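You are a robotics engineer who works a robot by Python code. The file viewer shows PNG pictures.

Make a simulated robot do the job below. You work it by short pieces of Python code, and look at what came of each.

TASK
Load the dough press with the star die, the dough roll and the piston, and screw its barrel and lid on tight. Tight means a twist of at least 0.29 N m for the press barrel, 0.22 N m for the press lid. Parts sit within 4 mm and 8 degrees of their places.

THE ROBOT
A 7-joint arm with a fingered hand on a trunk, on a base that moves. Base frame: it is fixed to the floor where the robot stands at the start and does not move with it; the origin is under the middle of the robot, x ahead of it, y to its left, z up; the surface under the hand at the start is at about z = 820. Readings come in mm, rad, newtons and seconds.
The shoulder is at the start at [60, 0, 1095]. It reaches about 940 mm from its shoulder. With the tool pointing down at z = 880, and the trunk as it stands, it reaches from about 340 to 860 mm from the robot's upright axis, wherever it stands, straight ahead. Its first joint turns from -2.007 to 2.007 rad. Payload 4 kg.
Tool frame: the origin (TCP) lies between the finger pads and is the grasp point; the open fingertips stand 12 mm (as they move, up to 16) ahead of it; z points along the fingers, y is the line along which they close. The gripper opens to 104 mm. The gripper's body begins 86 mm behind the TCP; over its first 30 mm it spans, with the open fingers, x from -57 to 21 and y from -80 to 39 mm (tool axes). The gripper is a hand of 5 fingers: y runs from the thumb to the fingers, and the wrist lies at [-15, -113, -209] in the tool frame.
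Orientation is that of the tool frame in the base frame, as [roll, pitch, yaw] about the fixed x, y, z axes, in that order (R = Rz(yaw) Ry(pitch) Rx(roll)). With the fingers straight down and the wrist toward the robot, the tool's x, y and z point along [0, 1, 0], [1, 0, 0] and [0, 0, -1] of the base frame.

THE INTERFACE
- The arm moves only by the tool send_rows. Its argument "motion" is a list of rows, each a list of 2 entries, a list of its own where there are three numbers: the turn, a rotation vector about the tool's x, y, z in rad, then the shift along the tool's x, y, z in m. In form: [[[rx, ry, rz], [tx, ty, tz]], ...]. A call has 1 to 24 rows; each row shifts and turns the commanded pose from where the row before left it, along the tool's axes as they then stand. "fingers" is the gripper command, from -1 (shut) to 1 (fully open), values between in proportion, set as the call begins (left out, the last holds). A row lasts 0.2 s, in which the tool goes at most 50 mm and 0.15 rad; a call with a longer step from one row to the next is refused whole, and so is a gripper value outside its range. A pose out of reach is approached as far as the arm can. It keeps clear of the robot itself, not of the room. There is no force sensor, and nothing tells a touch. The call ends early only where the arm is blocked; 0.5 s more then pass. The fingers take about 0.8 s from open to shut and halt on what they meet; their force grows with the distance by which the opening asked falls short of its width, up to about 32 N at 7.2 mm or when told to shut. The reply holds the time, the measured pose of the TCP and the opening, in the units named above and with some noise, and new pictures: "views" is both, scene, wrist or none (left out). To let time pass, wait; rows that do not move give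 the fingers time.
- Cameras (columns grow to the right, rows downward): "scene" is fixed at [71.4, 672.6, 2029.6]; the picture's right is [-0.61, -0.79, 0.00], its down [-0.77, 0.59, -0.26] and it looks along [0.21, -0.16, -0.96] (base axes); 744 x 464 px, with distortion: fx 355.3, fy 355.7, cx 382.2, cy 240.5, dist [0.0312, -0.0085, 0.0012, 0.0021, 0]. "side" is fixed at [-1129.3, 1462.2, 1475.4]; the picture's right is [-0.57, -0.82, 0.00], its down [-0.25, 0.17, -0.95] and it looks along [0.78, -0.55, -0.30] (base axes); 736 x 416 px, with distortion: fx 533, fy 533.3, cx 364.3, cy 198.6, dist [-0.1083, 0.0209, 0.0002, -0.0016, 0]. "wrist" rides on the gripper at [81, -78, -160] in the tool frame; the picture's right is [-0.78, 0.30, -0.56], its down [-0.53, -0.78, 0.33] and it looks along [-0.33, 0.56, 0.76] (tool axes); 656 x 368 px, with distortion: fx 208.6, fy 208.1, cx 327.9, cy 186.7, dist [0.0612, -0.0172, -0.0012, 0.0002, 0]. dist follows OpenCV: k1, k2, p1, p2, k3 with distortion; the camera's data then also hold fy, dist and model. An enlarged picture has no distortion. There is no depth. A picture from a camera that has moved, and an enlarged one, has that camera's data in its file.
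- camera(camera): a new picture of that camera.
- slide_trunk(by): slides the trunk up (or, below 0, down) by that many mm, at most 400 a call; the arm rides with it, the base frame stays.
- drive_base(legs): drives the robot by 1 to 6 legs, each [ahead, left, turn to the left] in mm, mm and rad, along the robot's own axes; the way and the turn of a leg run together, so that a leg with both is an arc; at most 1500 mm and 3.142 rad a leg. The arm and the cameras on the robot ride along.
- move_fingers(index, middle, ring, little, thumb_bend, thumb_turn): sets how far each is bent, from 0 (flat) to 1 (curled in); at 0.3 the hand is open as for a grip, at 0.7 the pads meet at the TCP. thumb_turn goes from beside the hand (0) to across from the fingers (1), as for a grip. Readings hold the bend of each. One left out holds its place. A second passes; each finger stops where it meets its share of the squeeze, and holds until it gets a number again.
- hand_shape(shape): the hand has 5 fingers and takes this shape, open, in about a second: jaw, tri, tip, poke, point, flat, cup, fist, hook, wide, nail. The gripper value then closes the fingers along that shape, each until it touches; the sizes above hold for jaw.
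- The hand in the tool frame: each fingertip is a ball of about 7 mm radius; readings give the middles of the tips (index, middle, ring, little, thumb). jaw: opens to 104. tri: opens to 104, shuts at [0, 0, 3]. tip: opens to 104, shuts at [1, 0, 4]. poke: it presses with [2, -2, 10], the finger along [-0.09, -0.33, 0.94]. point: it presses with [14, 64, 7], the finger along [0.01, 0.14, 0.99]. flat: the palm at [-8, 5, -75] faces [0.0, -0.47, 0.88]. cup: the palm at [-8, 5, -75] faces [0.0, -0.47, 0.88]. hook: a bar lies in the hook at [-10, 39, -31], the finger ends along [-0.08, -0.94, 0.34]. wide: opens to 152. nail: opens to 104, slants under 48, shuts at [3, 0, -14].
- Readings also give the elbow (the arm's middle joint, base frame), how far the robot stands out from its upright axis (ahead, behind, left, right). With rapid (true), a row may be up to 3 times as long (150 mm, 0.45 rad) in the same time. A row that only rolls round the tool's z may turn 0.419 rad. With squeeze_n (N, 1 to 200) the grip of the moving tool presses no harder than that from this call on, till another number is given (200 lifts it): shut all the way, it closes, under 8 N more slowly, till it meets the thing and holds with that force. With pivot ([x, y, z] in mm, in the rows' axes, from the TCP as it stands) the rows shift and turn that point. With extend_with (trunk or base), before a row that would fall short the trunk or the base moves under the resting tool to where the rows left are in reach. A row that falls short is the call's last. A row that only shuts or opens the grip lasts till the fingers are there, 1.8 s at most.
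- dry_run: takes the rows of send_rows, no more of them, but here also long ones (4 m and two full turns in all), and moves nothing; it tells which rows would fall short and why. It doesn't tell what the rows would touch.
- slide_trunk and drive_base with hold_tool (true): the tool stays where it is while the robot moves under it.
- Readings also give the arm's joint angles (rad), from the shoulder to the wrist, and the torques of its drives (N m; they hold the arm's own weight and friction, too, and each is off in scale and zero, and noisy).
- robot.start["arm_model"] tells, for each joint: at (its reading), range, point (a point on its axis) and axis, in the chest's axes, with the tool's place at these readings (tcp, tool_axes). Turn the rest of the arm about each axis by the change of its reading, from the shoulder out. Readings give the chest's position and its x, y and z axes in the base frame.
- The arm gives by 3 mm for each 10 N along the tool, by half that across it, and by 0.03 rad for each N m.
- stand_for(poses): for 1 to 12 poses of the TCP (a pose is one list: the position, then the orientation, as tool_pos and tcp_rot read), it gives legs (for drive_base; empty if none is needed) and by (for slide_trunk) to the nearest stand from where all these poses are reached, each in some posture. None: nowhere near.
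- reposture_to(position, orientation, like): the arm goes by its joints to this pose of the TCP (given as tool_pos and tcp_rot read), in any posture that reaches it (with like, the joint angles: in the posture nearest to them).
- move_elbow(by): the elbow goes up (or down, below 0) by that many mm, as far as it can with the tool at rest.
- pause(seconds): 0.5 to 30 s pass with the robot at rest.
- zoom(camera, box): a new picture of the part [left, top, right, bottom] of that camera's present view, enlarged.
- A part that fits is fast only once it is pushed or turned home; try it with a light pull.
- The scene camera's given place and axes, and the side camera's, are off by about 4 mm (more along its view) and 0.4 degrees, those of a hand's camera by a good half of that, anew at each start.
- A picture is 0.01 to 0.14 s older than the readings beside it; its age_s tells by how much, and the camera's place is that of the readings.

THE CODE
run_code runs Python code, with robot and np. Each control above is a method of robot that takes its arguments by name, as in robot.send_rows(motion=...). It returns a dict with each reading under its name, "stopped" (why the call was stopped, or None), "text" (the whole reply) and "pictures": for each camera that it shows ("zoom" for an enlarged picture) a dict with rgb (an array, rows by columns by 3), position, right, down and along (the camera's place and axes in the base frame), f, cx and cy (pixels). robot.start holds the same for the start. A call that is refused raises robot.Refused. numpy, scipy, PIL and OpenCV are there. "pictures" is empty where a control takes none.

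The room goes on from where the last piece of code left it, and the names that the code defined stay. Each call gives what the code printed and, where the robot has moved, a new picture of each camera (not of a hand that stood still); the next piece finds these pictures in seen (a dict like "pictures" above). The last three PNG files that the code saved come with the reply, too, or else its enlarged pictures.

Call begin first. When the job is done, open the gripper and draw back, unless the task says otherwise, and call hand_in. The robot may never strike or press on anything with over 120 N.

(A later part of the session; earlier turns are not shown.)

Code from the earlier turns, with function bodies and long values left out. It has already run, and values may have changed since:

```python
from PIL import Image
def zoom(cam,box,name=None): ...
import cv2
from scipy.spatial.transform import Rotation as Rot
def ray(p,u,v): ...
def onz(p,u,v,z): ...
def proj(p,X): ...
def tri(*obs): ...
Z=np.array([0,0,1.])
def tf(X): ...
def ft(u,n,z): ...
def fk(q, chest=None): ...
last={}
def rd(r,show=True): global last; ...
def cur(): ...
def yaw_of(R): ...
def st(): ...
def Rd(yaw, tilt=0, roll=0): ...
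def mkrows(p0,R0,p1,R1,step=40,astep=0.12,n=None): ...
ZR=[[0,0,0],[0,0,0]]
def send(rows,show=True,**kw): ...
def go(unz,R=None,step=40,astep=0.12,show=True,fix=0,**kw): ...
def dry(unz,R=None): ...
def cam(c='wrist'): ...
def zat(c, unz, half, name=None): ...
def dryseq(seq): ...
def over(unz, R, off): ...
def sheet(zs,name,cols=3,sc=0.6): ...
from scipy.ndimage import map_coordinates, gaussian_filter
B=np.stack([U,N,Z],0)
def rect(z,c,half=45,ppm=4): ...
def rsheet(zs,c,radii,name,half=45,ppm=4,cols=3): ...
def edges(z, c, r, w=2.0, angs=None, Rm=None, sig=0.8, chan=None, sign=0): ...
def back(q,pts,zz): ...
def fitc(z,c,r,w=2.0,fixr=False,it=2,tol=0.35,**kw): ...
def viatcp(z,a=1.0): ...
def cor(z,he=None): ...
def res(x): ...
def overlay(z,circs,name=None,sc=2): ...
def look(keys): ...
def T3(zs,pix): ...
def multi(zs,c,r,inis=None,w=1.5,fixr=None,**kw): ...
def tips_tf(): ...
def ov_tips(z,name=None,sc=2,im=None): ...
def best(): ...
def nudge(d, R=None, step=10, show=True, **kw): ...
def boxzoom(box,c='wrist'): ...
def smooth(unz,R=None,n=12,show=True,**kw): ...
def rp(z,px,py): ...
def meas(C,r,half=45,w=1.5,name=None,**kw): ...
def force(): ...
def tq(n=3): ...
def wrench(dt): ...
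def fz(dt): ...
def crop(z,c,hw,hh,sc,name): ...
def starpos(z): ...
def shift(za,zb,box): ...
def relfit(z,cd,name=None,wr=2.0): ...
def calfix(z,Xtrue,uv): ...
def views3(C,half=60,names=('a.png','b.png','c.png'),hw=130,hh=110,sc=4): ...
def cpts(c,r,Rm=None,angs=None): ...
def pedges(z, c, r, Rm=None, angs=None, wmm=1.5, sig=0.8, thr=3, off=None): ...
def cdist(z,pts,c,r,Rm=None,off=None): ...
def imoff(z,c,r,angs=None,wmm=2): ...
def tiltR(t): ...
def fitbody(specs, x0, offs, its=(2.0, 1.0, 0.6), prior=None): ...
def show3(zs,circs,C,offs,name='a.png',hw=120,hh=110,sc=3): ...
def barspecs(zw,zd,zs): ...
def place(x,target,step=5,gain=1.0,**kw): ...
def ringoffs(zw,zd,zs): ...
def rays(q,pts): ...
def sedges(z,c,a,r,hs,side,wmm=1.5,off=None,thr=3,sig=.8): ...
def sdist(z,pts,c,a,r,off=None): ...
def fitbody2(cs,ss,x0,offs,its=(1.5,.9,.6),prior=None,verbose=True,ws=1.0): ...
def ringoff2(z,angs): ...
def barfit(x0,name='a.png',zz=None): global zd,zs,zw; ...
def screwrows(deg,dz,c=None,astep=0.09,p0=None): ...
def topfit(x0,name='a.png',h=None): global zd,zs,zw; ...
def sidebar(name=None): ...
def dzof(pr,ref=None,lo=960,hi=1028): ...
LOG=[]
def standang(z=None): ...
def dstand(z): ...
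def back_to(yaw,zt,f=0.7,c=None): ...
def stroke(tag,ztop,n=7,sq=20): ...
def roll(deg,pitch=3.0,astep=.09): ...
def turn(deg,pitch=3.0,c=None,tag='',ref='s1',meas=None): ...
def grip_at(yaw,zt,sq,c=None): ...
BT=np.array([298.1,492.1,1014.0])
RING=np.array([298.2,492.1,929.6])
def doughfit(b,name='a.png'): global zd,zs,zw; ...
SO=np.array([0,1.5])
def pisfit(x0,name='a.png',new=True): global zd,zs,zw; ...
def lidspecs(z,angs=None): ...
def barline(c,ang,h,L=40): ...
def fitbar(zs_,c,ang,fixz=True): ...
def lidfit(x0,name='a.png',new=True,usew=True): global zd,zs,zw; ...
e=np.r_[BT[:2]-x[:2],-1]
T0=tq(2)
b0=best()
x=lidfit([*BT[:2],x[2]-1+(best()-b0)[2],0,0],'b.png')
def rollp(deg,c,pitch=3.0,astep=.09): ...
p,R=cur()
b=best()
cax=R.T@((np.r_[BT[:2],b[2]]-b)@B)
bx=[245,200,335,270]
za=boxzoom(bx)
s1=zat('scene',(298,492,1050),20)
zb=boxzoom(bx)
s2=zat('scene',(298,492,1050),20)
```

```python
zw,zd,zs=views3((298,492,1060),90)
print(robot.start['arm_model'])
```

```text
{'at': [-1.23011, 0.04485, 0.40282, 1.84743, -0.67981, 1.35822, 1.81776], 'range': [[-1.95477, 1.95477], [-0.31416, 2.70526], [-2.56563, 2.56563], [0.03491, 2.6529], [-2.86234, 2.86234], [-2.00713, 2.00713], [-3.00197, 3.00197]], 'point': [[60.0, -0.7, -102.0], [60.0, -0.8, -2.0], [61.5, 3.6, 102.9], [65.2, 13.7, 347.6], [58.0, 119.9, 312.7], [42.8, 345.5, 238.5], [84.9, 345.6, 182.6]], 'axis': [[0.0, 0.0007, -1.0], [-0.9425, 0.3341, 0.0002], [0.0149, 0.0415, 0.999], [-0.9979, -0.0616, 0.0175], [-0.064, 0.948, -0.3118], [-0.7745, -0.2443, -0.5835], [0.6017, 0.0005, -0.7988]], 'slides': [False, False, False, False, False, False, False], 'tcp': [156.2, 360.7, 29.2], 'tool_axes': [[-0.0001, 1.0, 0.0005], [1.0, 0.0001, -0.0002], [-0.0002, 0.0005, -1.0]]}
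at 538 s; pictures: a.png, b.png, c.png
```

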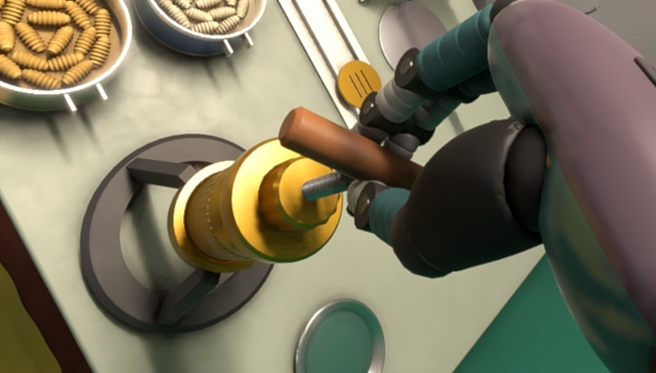

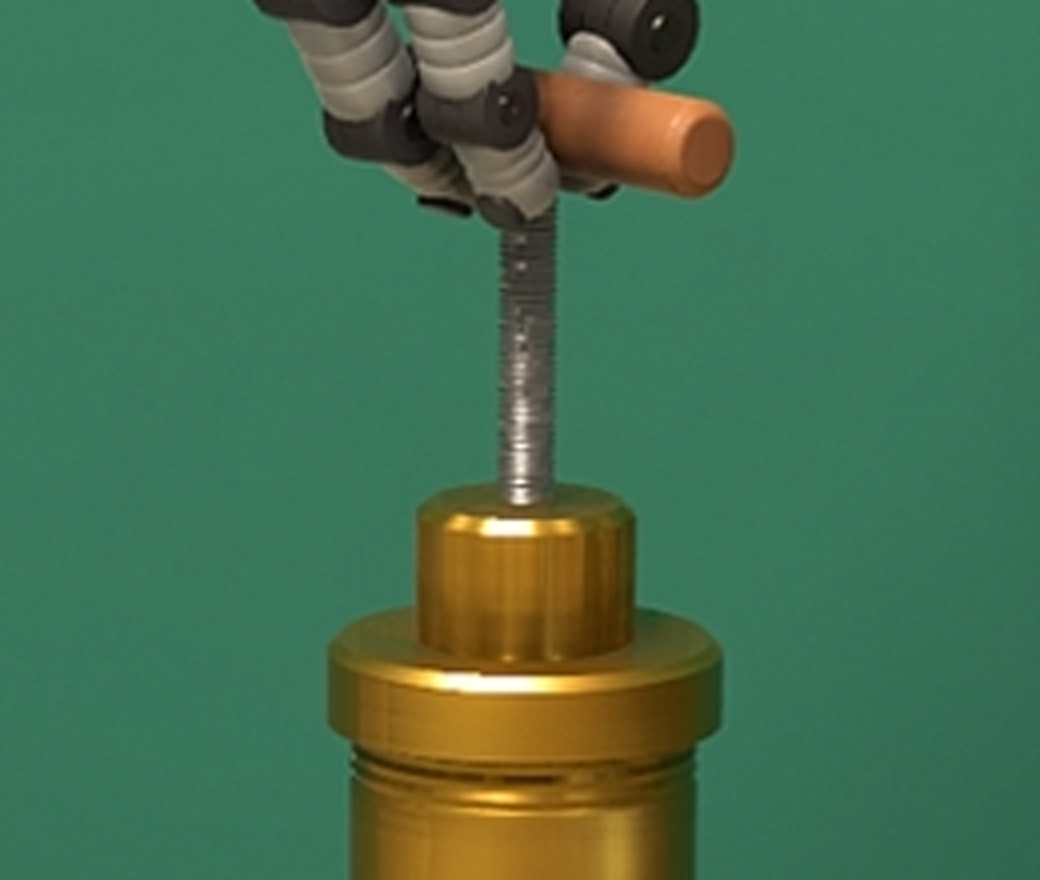

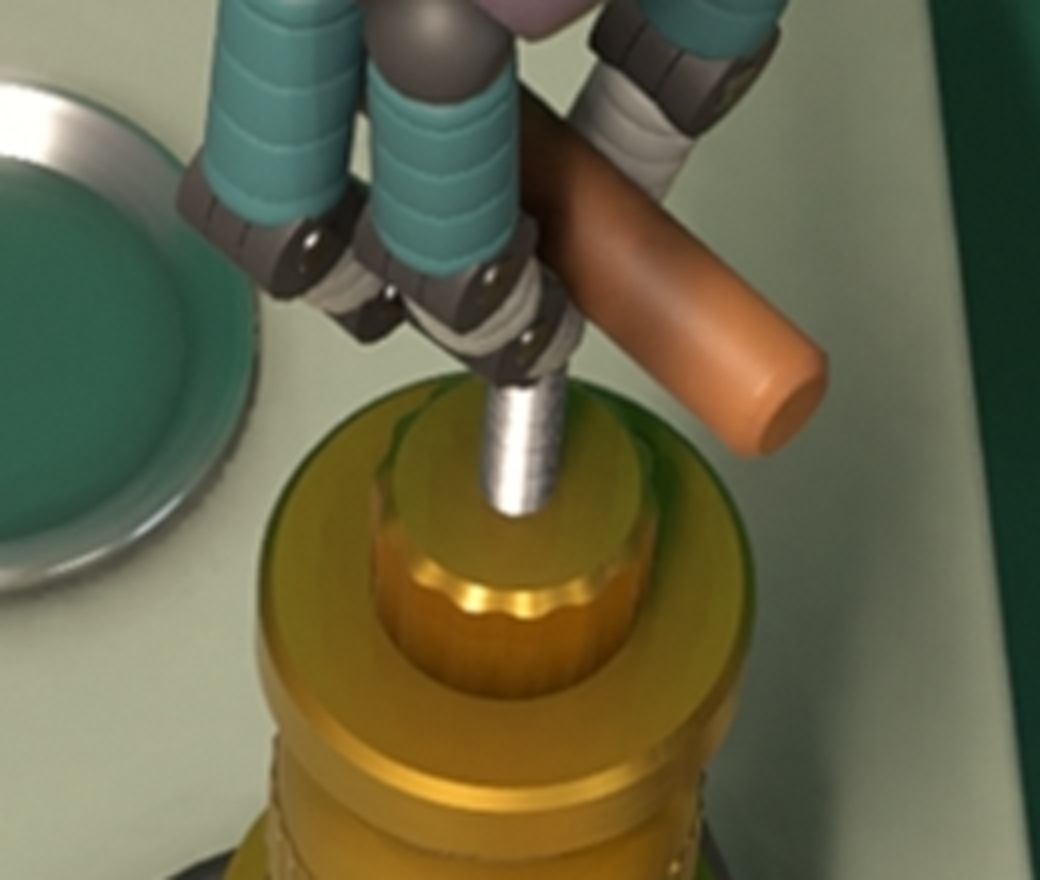

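```python
def capprof(z):
    q=cor(z); hs_=np.arange(990,1065,.1); pr=0
    for dn in np.r_[-20:-8:1.,8:20:1.]:
        P=np.stack([np.full_like(hs_,RING[0]-np.sqrt(33.1**2-dn**2)*1.0),np.full_like(hs_,RING[1]+dn),hs_],1); uv=proj(q,P@B)
        pr=pr+map_coordinates(z['rgb'].astype(float).sum(2),[uv[:,1],uv[:,0]],order=3)
    return hs_,pr/24
def capsil(z):
    # silhouette: yellow vs green along vertical lines just inside the cap's outer radius (outside the barrel's), and hub top
    q=cor(z); hs_=np.arange(985,1065,.1); im=z['rgb'].astype(float); f=im[...,0]-im[...,1]
    d=tf(z['position'])-RING; d[2]=0; d/=np.linalg.norm(d); e=np.array([-d[1],d[0],0]); out=[]
    for rr in (-31.3,31.3,-13,13):
        P=np.stack([np.full_like(hs_,RING[0]+e[0]*rr),np.full_like(hs_,RING[1]+e[1]*rr),hs_],1); uv=proj(q,P@B)+SO
        out.append(map_coordinates(f,[uv[:,1],uv[:,0]],order=1))
    return hs_,np.array(out)
def edges(z):
    hs_,o=capsil(z); res=[]
    for p in o:
        thr=(np.median(p[-40:])+0)/2*0.9; idx=np.where(p>thr)[0]
        res.append((round(hs_[idx[0]],1),round(hs_[idx[-1]],1)) if len(idx) else None)
    return res
zd0=zat('side',(301,494,975),20); az,sp0=standang(zd0)
print(edges(zd0)); T0=tq(2); print(T0)
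send(rollp(-24,cax)); print(best())
zd1=zat('side',(301,494,975),20); print(edges(zd1),dstand(zd1)); T1=tq(2); print(T1)
zw,zd,zs=views3((298,492,1060),90)
```

```text
[(np.float64(1012.4), np.float64(1028.1)), (np.float64(1013.3), np.float64(1027.8)), (np.float64(985.0), np.float64(1052.8)), (np.float64(985.0), np.float64(1052.7))]
[ -0.035 -13.35   -1.765  -8.425   1.69    0.26    0.01 ]
t 540.1 tcp(u,n,z) [ 298.118  492.79  1109.2  ] yaw,tilt [9.09 1.61] gap 6.3 stopped None
   q [-0.223, 0.291, -0.874, 2.056, 1.152, 0.684, -1.599] elbow [ 126.  194. 1528.] chest [ 149.   30. 1196.]
[ 297.978  492.76  1108.672]
[(np.float64(1012.2), np.float64(1028.0)), (np.float64(1013.4), np.float64(1027.1)), (np.float64(985.0), np.float64(1052.7)), (np.float64(985.0), np.float64(1052.6))] (0.0, 1.0)
[ -0.67  -12.235  -1.155 -10.06    1.825   0.07    0.145]
at 541 s; pictures: scene, wrist, side, a.png, b.png, c.png
```

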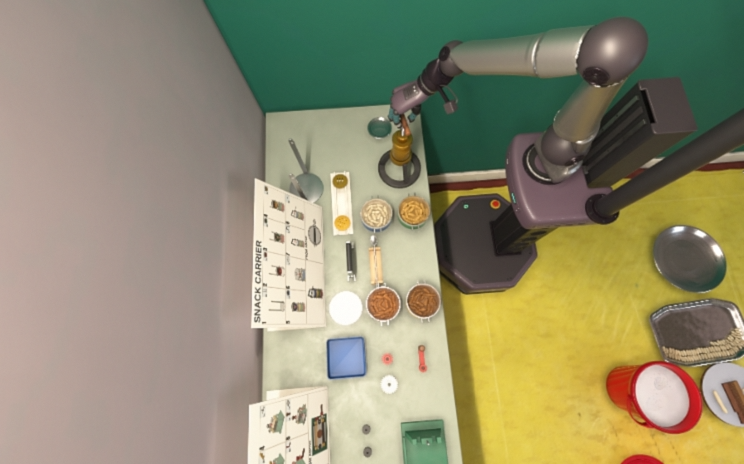

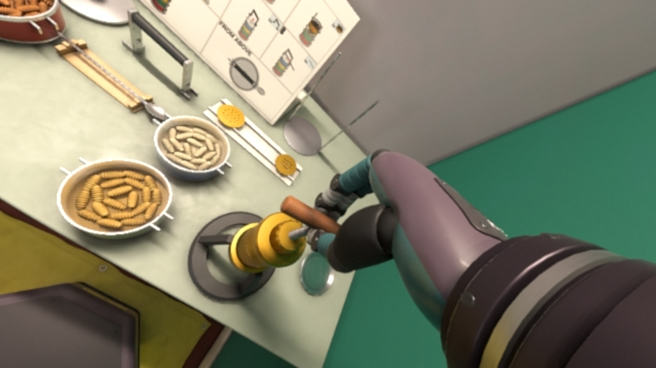

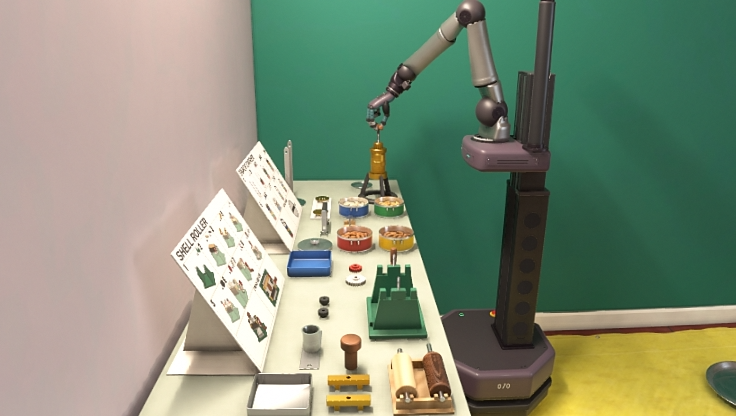

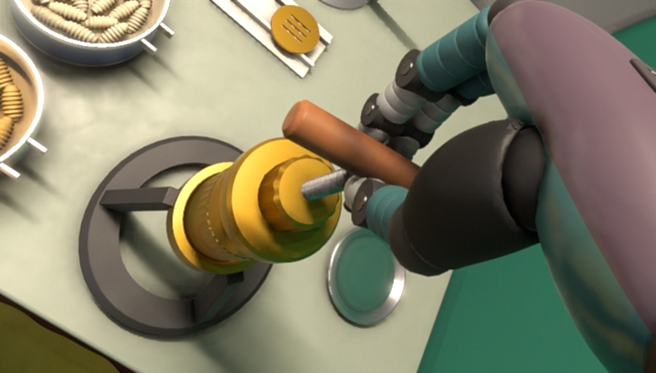

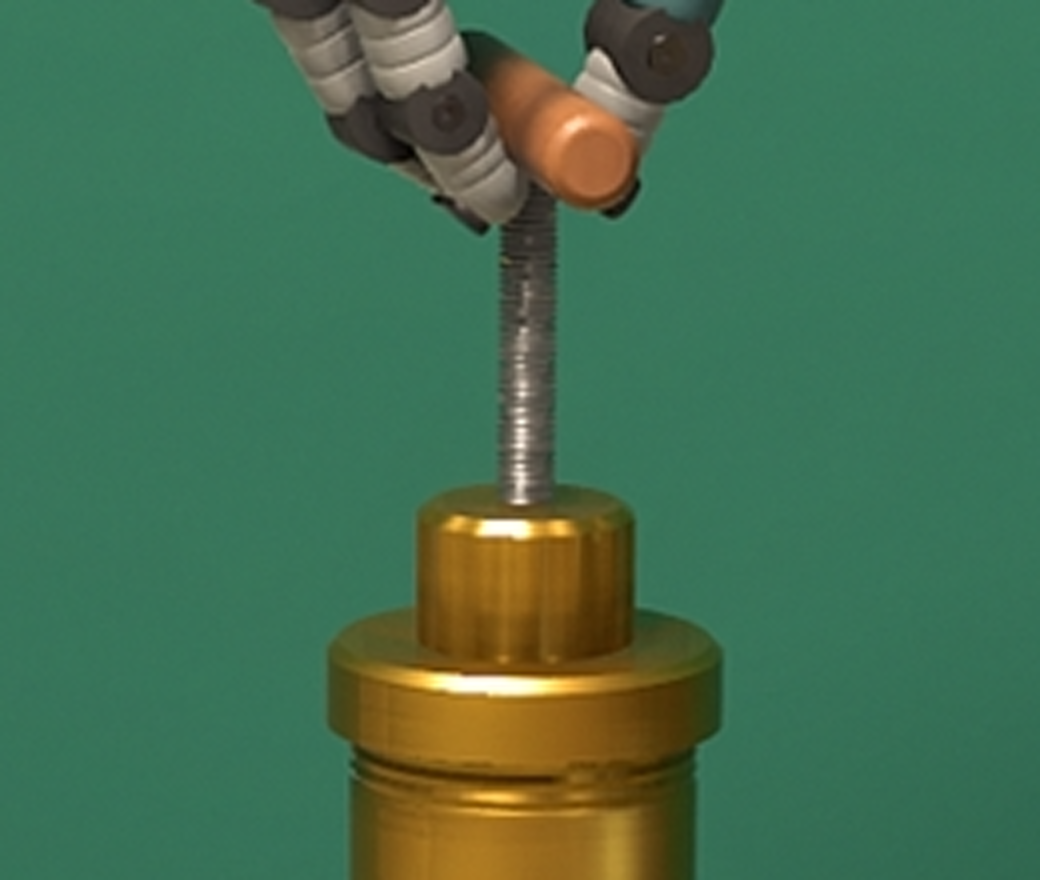

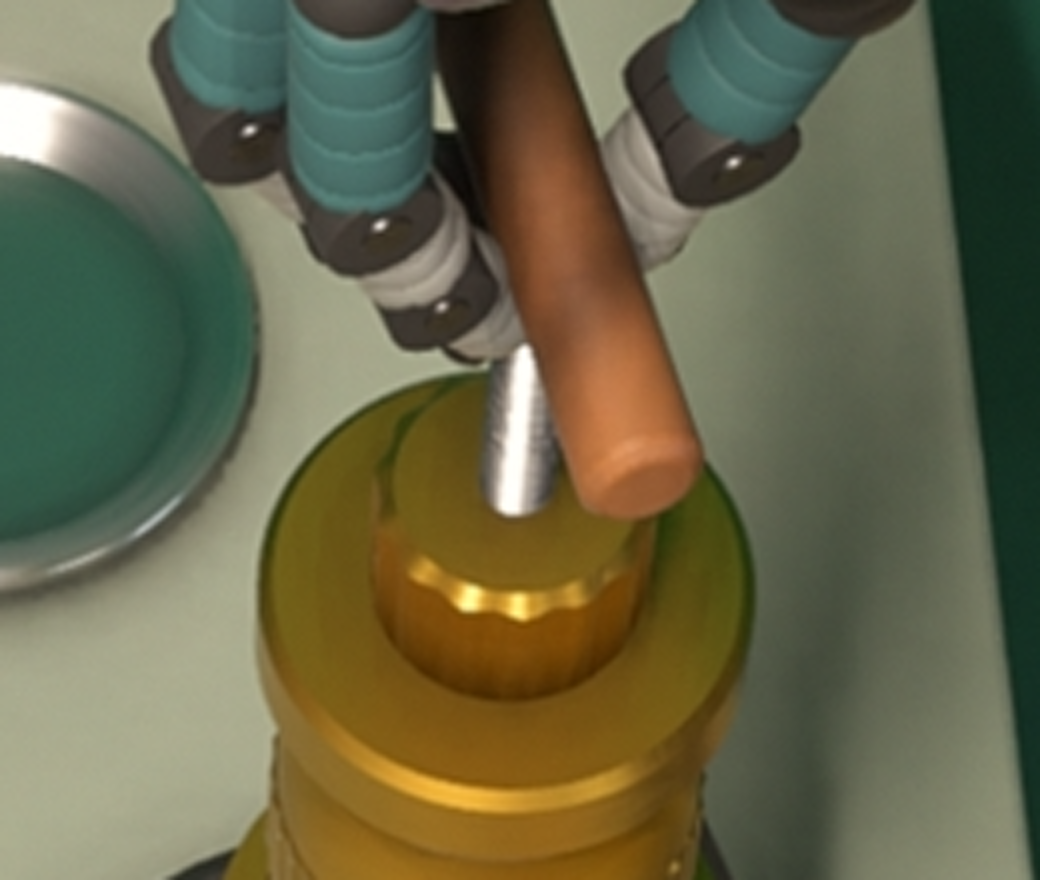

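```python
def caph(z,ref=None):
    ref=zd0 if ref is None else ref
    q=cor(z); out=[]
    # match the cap+hub outline between pictures (vertical shift)
    def patch(zz,dz):
        q=cor(zz); im=zz['rgb'].astype(float); f=im[...,0]-im[...,1]
        d=tf(zz['position'])-RING; d[2]=0; d/=np.linalg.norm(d); e=np.array([-d[1],d[0],0])
        rr,hh=np.meshgrid(np.r_[-32:-7:.7,7:32:.7],np.arange(1022,1060,.25))
        P=np.stack([RING[0]+e[0]*rr,RING[1]+e[1]*rr,hh+dz],-1).reshape(-1,3); uv=proj(q,P@B)+SO
        return np.clip(map_coordinates(f,[uv[:,1],uv[:,0]],order=1),-40,5)
    p0=patch(ref,0); ds=np.arange(-13,2,.25); cc=[np.corrcoef(p0,patch(z,d))[0,1] for d in ds]; d0=ds[int(np.argmax(cc))]
    ds=np.arange(d0-.3,d0+.3,.05); cc=[np.corrcoef(p0,patch(z,d))[0,1] for d in ds]
    return round(float(ds[int(np.argmax(cc))]),2),round(float(max(cc)),3)
print(caph(zd1))
def lturn(deg,c=None,pitch=3.0,tag=''):
    r=send(rollp(deg,cax if c is None else c,pitch),show=False); T=tq(1); z=zat('side',(301,494,975),20); y=yaw_of(cur()[1])
    h=caph(z); s=dstand(z)
    print('yaw %.1f tilt %.1f'%y,best().round(1),'cap',h,'stand',s,'gap',last['finger_gap'],'T567',T[4:],r['stopped'] or '')
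    LOG.append((tag,y[0],T,np.array(last['joint angles'])))
    return z,h,s
for k in range(3):
    z,h,s=lturn(-20,tag='L1')
    if abs(s[0])>1.5: break
zw,zd,zs=views3((298,492,1060),90)
```

```text
(-0.1, 0.999)
yaw -10.7 tilt 1.5 [ 298.4  492.8 1108.9] cap (-0.4, 0.996) stand (0.0, 1.0) gap 6.6 T567 [ 1.31 -0.54  0.24] 
yaw -31.0 tilt 1.1 [ 298.5  492.4 1109. ] cap (-0.55, 0.998) stand (0.0, 1.0) gap 6.6 T567 [ 0.75 -2.15  0.15] 
yaw -50.8 tilt 1.5 [ 298.5  492.5 1108.6] cap (-0.65, 0.997) stand (0.0, 1.0) gap 6.3 T567 [ 0.63 -2.61  0.21]
at 547 s; pictures: scene, wrist, side, a.png, b.png, c.png
```

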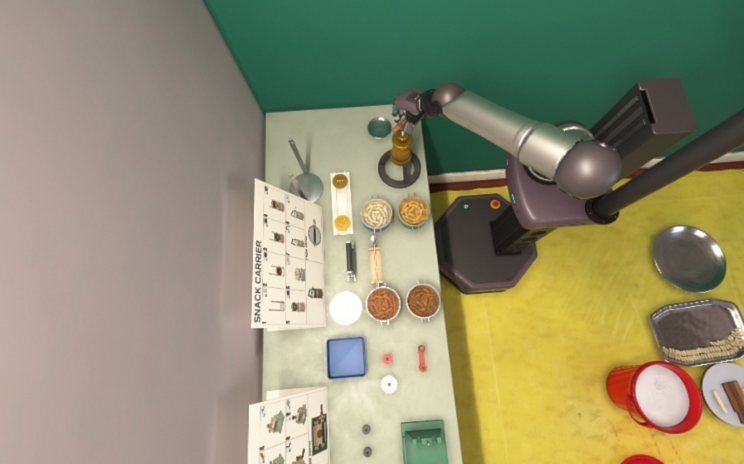

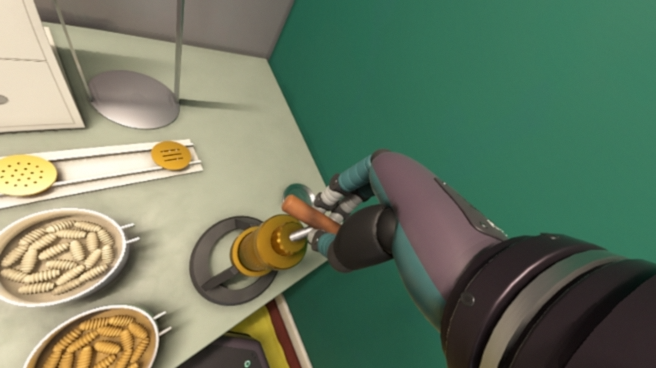

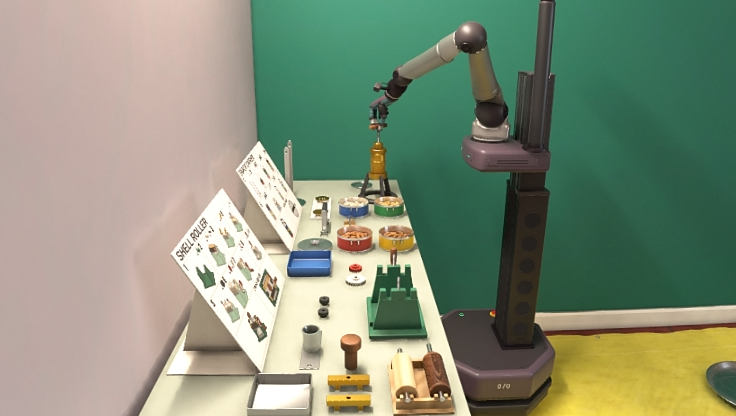

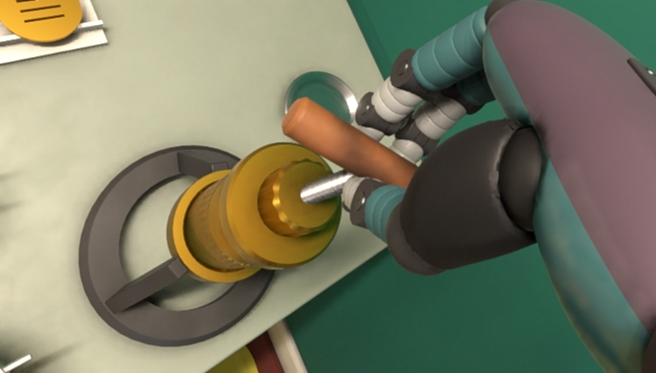

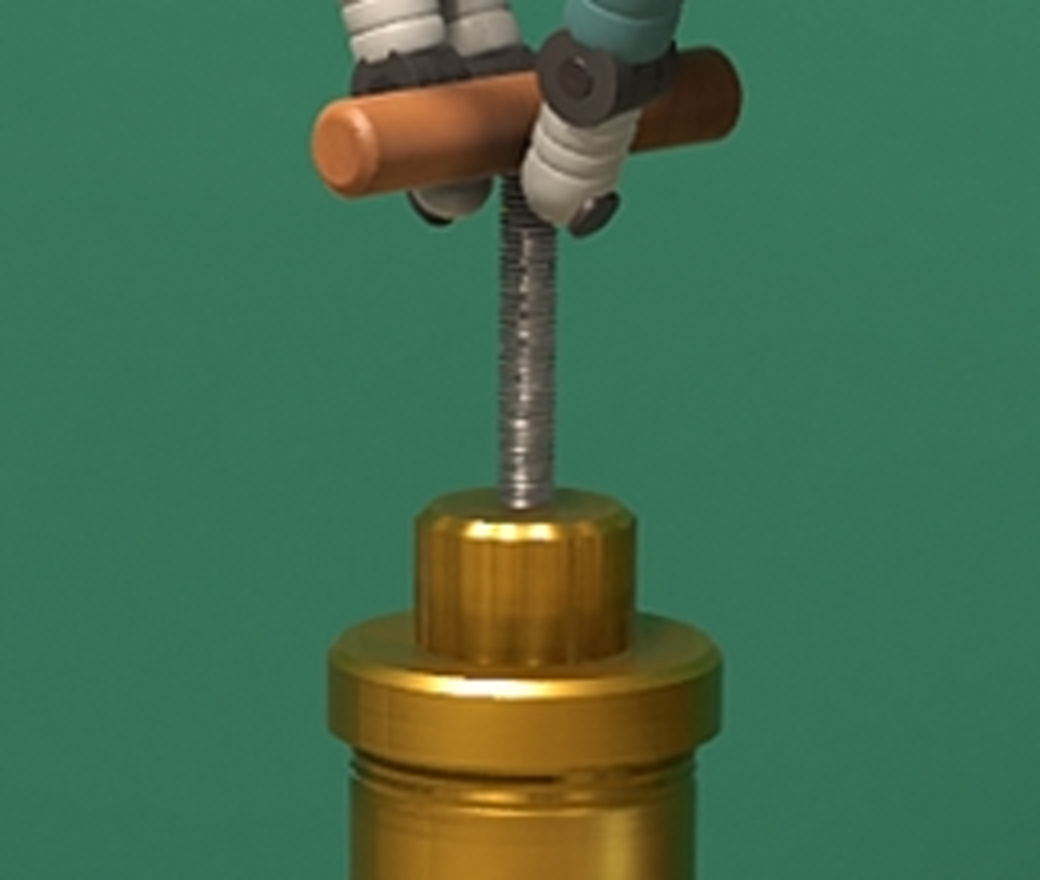

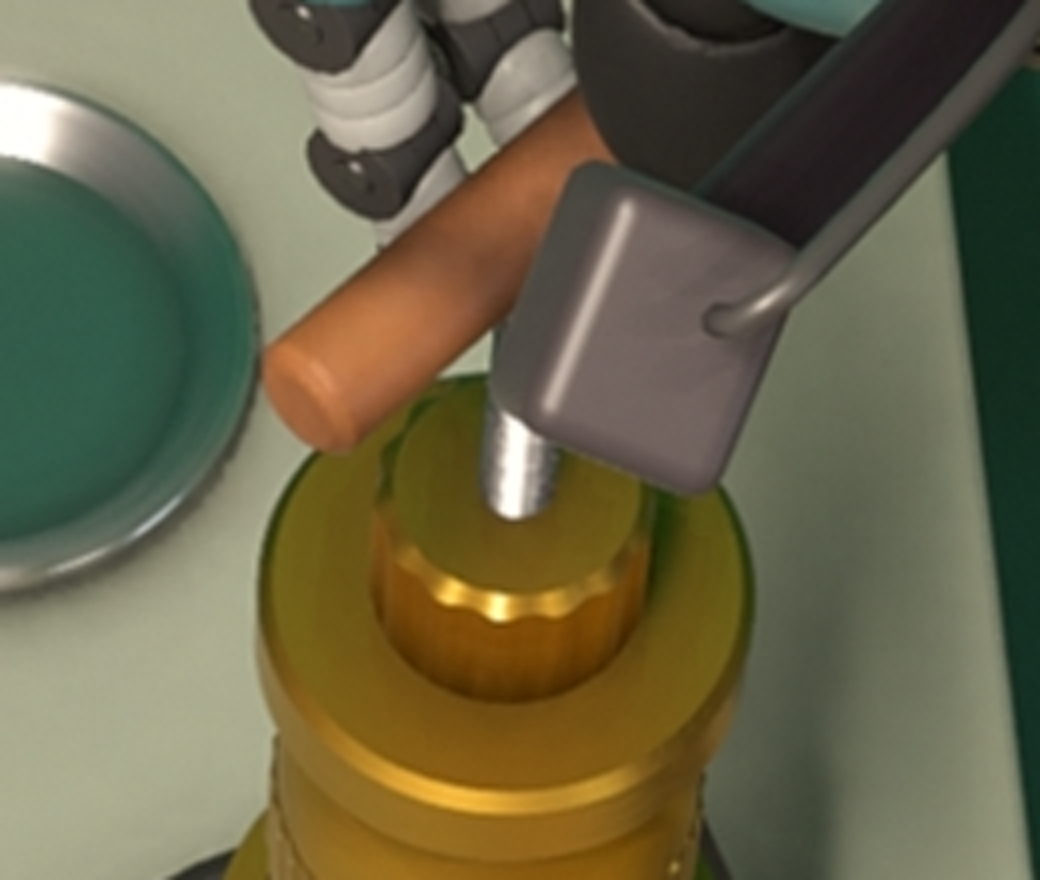

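```python
for k in range(4):
    z,h,s=lturn(-20,tag='L1')
    if abs(s[0])>1.5: break
st()
zw,zd,zs=views3((298,492,1060),90)
```

```text
yaw -70.8 tilt 1.3 [ 298.2  493.  1108.5] cap (-0.9, 0.998) stand (0.0, 0.99) gap 6.3 T567 [-0.28 -2.51  0.14] 
yaw -91.0 tilt 1.5 [ 298.6  493.5 1107.5] cap (-1.05, 0.999) stand (0.0, 0.99) gap 6.4 T567 [-1.13 -2.29  0.17] 
yaw -111.0 tilt 1.7 [ 299.5  493.5 1107.3] cap (-1.2, 0.997) stand (0.0, 0.99) gap 6.8 T567 [-2.16 -0.99  0.03] 
yaw -130.7 tilt 1.5 [ 298.9  492.2 1106.2] cap (-1.6, 0.995) stand (0.0, 1.0) gap 6.3 T567 [-2.64 -0.5   0.08] 
t 554.3 tcp(u,n,z) [ 299.146  493.228 1106.2  ] yaw,tilt [-130.68    1.49] gap 6.3 stopped None
   q [-0.726, 1.37, -1.723, 1.635, 0.721, 1.525, 1.325] elbow [ -79.  346. 1269.] chest [ 149.   33. 1198.]
at 554 s; pictures: scene, wrist, side, a.png, b.png, c.png
```

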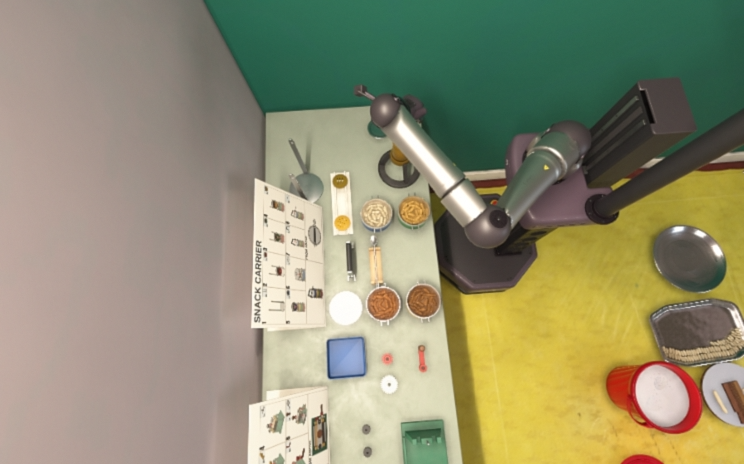

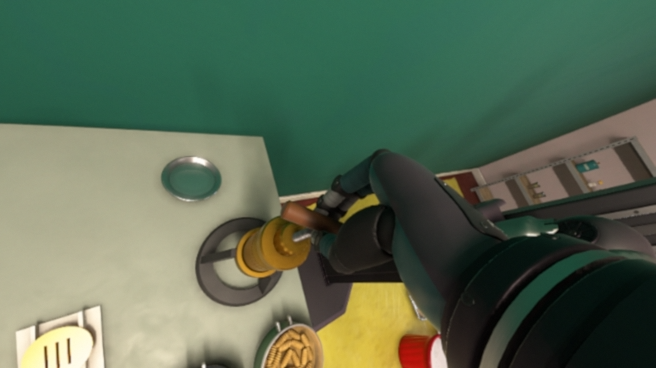

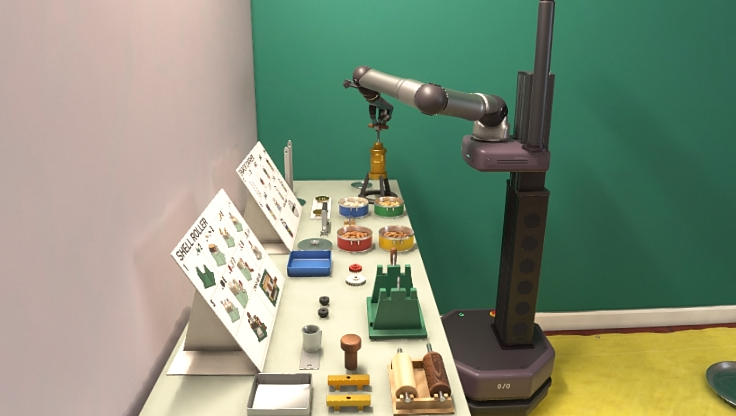

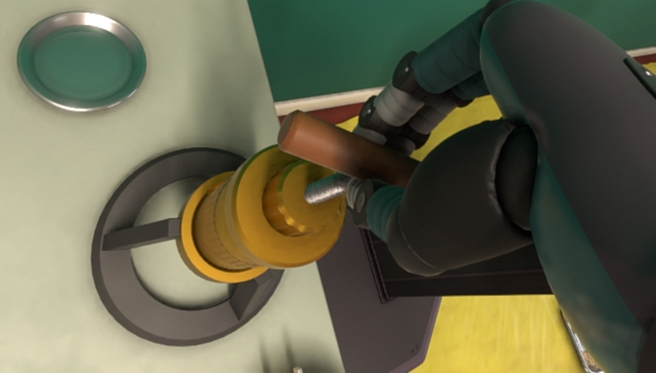

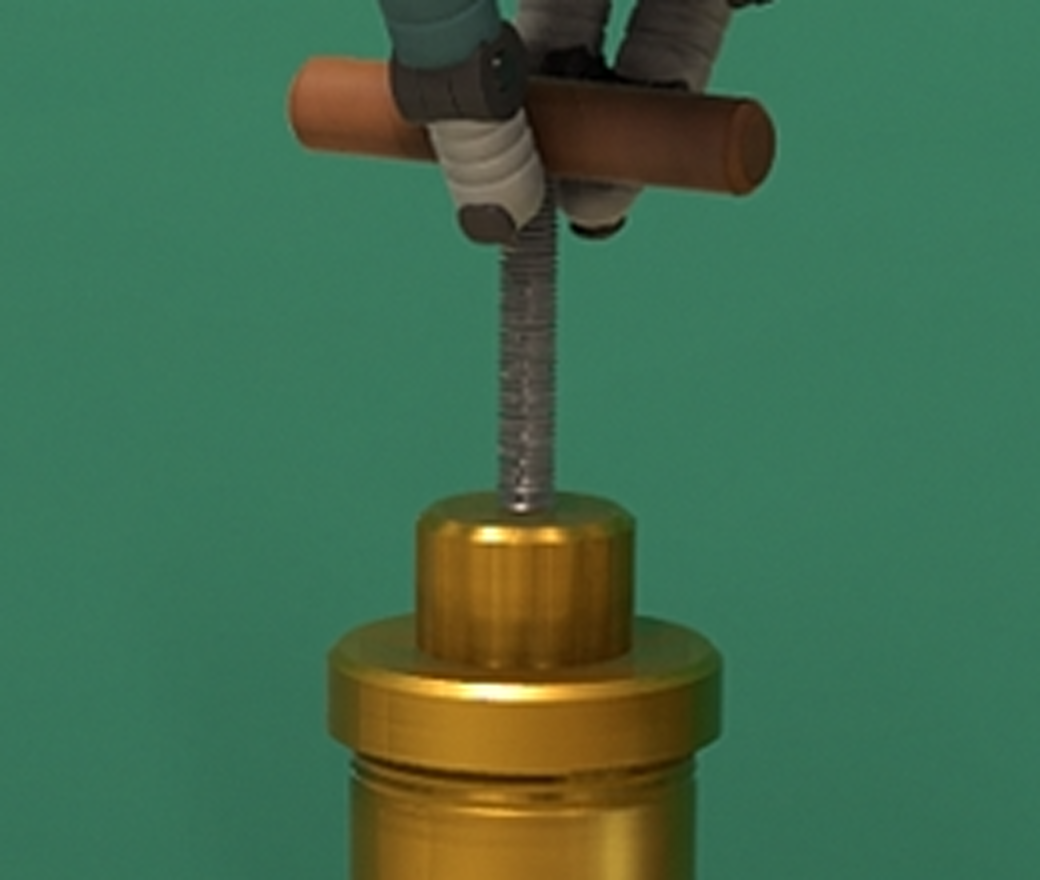

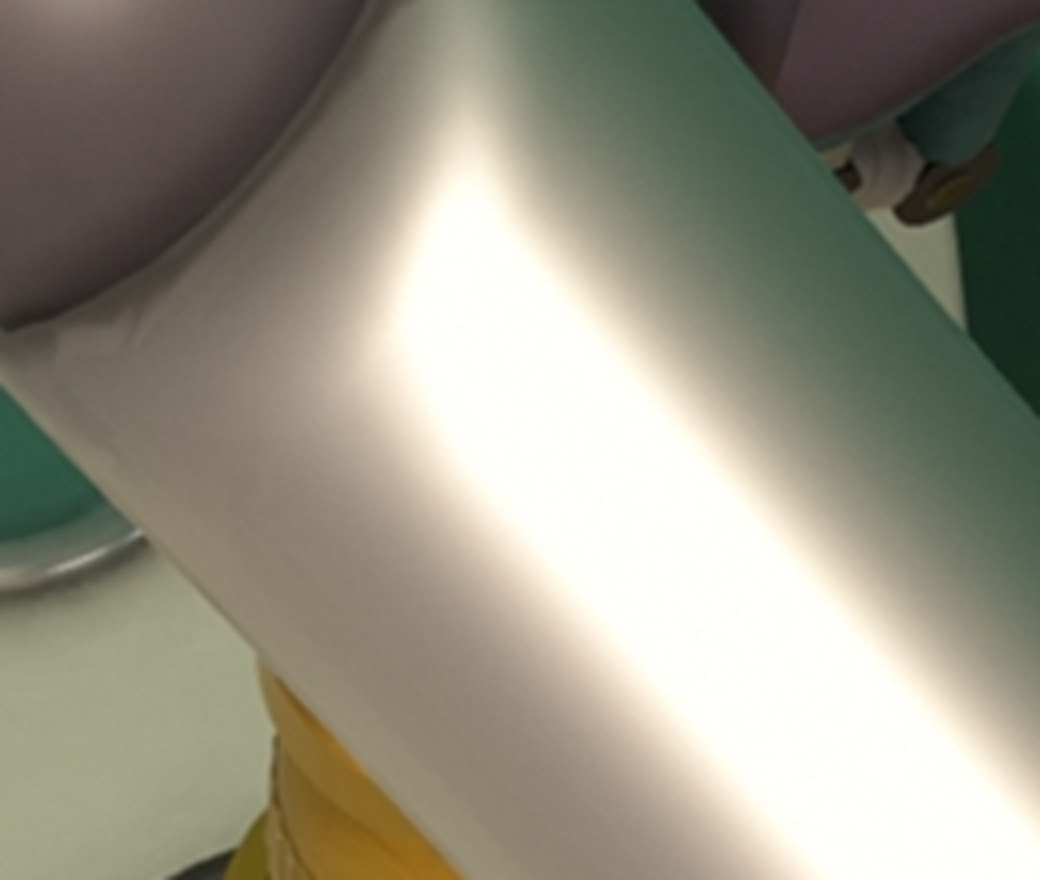

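```python
send([ZR]*4,fingers=0.1); print(last['fingertips'])
nudge((0,0,42),step=12)
zd=zat('side',(301,494,975),20); print(caph(zd),dstand(zd))
p=best(); 
send(screwrows(180,0,astep=.12)); print(best())
zw,zd,zs=views3((298,492,1070),90)
```

```text
t 556.1 tcp(u,n,z) [ 298.965  490.234 1111.6  ] yaw,tilt [-130.68    1.49] gap 56.9 stopped None
   q [-0.726, 1.365, -1.728, 1.632, 0.714, 1.531, 1.319] elbow [ -81.  347. 1267.] chest [ 149.   32. 1198.]
[[8.6, 34.6, 4.0], [-8.1, 35.6, 3.9], [-25.0, -7.2, -55.4], [-36.3, -7.7, -62.3], [-0.3, -36.7, 2.3]]
t 557.7 tcp(u,n,z) [ 299.136  491.065 1154.   ] yaw,tilt [-131.14    1.76] gap 56.9 stopped None
   q [-0.716, 1.312, -1.791, 1.588, 0.667, 1.59, 1.299] elbow [ -76.  346. 1285.] chest [ 148.   32. 1198.]
(-1.35, 0.998) (0.0, 1.0)
t 564.4 tcp(u,n,z) [ 298.365  492.234 1153.2  ] yaw,tilt [48.94  2.09] gap 56.9 stopped None
   q [-0.028, 0.461, -0.862, 1.728, 1.03, 1.382, -1.995] elbow [ 145.  247. 1507.] chest [ 149.   31. 1197.]
[ 297.8    492.405 1153.728]
at 564 s; pictures: scene, wrist, side, a.png, b.png, c.png
```

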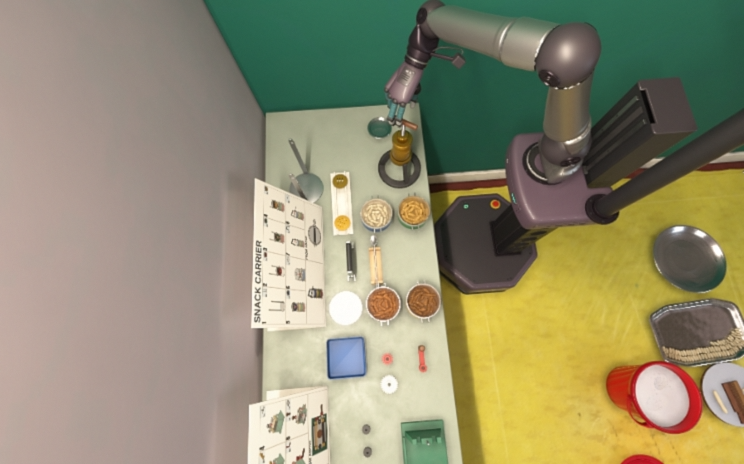

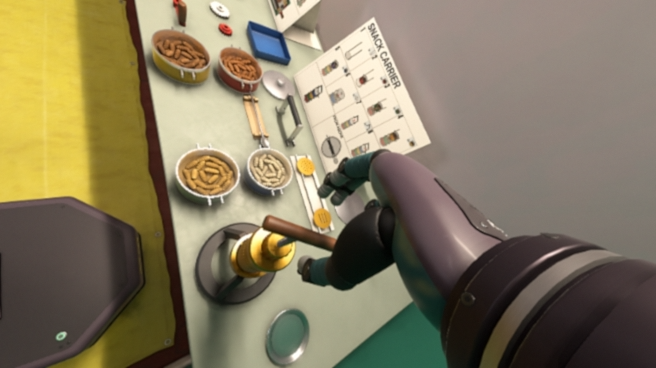

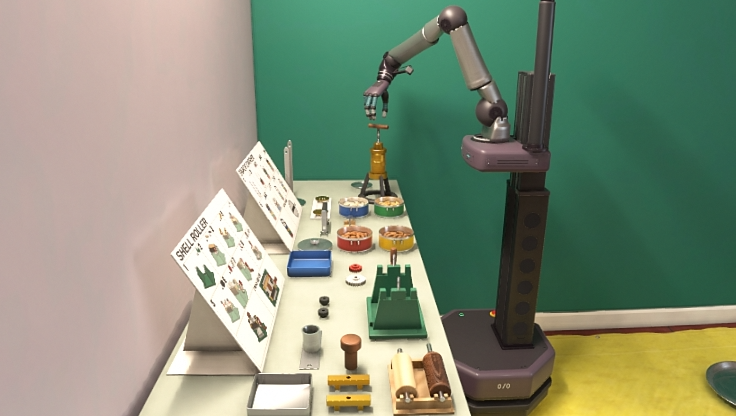

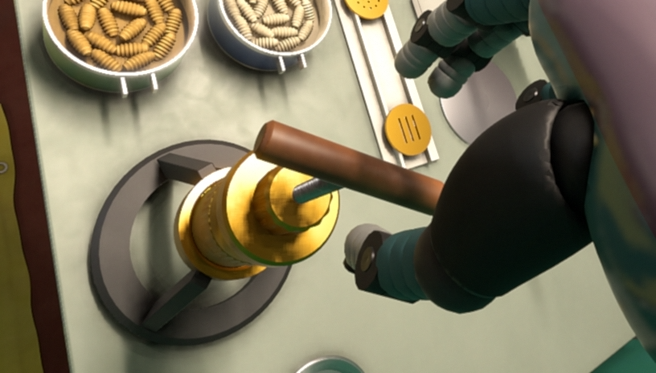

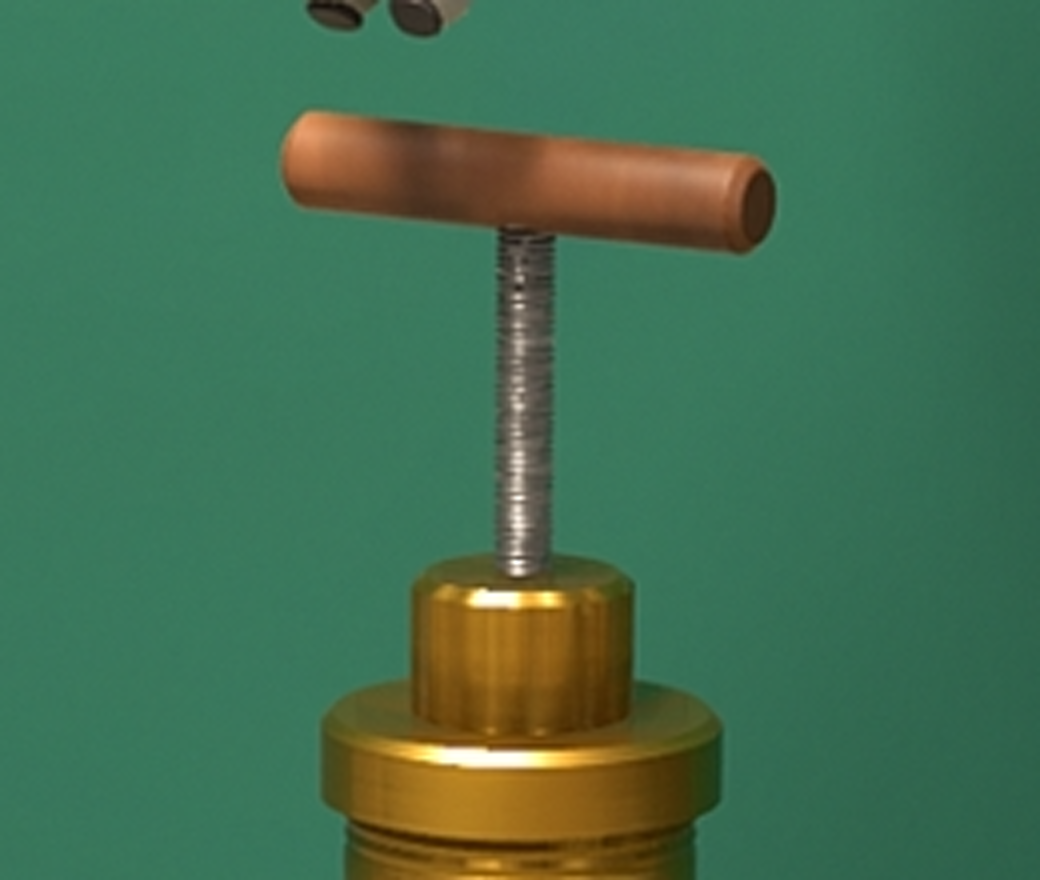

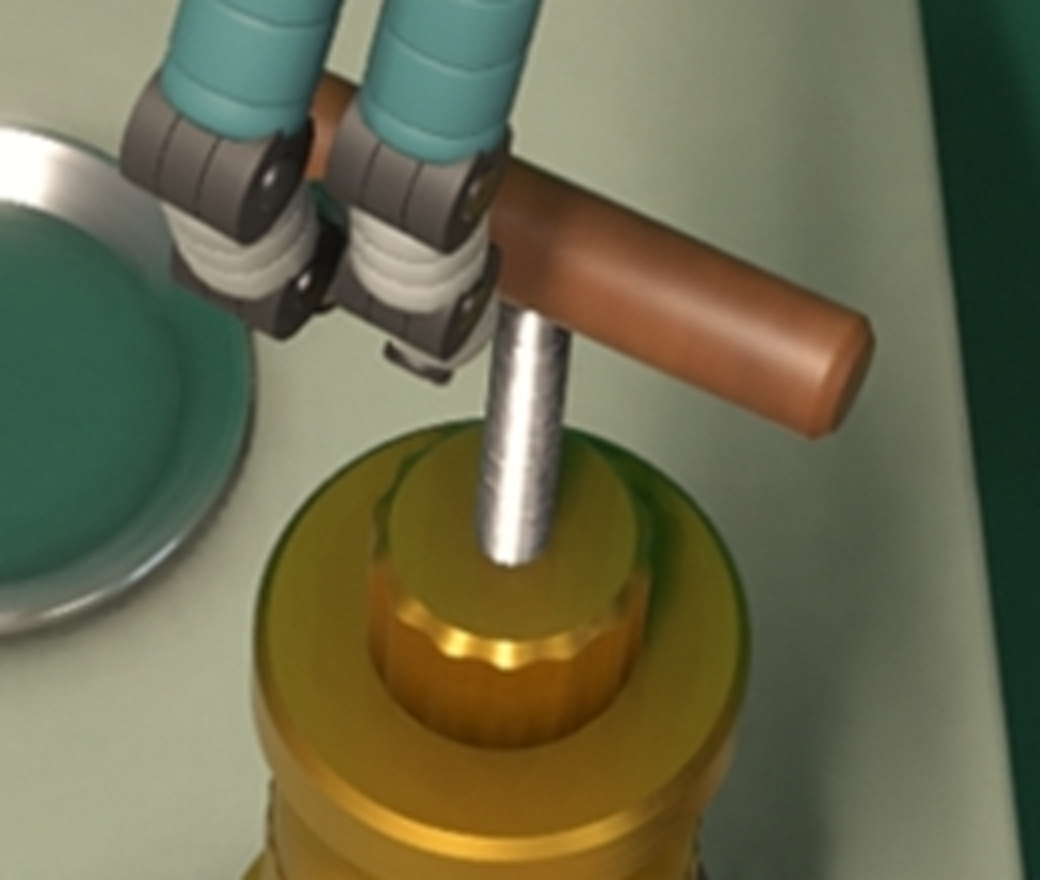

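```python
def woodmask(z):
    im=cv2.GaussianBlur(z['rgb'].astype(np.float32),(0,0),1); r,g,b=im[...,0],im[...,1],im[...,2]
    return ((r>1.25*g)&(b>.45*g)&(b<1.0*g)&(r>40)).astype(float)
def barang(zlist,zb,show=None):
    # 'pinch yaw' beta: hand yaw at which tool x lies along the bar
    betas=np.arange(-90,90,.5); sc=np.zeros(len(betas))
    s,a=np.meshgrid(np.linspace(-39,39,40),np.radians(np.arange(0,360,30.)))
    def pts(b):
        b=np.radians(b); d=np.array([np.cos(b),np.sin(b),0]); e=np.array([-d[1],d[0],0])
        return np.array([RING[0],RING[1],zb])+s.reshape(-1,1)*d+7*(np.cos(a).reshape(-1,1)*e+np.sin(a).reshape(-1,1)*Z)
    res=[]
    for z in zlist:
        m=woodmask(z); q=cor(z); off={'side':SO,'scene':np.array([-.2,.5])}.get(z['cam'],np.zeros(2)); s1=[]
        c=proj(q,np.array([[RING[0],RING[1],zb]])@B)[0]; rad=50*z['f']/np.linalg.norm(tf(z['position'])-[RING[0],RING[1],zb])
        yy,xx=np.mgrid[:m.shape[0],:m.shape[1]]; m=m*(np.hypot(xx-c[0],yy-c[1])<rad)
        for b in betas:
            uv=proj(q,pts(b)@B)+off; M=np.zeros(m.shape,np.uint8); cv2.fillConvexPoly(M,cv2.convexHull((uv*16).astype(np.int32)),1,shift=4)
            s1.append((M*m).sum()/(np.maximum(M,m).sum()+1e-6))
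        s1=np.array(s1); res.append((z['cam'],float(betas[np.argmax(s1)]),round(float(s1.max()),2))); sc+=s1
    return float(betas[np.argmax(sc)]),res
print(barang([zw,zd,zs],1014.5-1.35+100.7))
```

```text
(58.0, [('wrist', 58.0, 0.78), ('side', 61.0, 0.95), ('scene', 57.0, 0.59)])
at 564 s; pictures: none, as the robot has not moved
```

```python
fax=np.array([-4.2,-0.5,0.])
def fork_at(yaw,ztcp,fix=True,n=8):
    R=Rd(yaw); tgt=over((RING[0],RING[1],ztcp),R,fax)
    smooth(tgt,R,n,show=False)
    if fix:
        e=tgt-best()
        if np.linalg.norm(e)>1.0: nudge(e,R,show=False)
    print('fork at',best().round(1),'want',np.round(tgt,1),np.round(yaw_of(cur()[1]),1))
send([ZR]*3,fingers=-0.08,show=False); print(last['fingertips'])
fork_at(22,1150)
fork_at(22,1112)
zw,zd,zs=views3((298,492,1070),90)
```

```text
[[9.8, 31.2, 3.7], [-8.5, 31.5, 4.0], [-25.0, -7.2, -55.4], [-37.1, -8.4, -61.3], [0.1, -32.0, 2.9]]
fork at [ 293.3  489.8 1148.8] want [ 294.1  491.  1150. ] [21.6  0.1]
fork at [ 294.1  491.2 1112.8] want [ 294.1  491.  1112. ] [22.3  0.4]
at 570 s; pictures: scene, wrist, side, a.png, b.png, c.png
```

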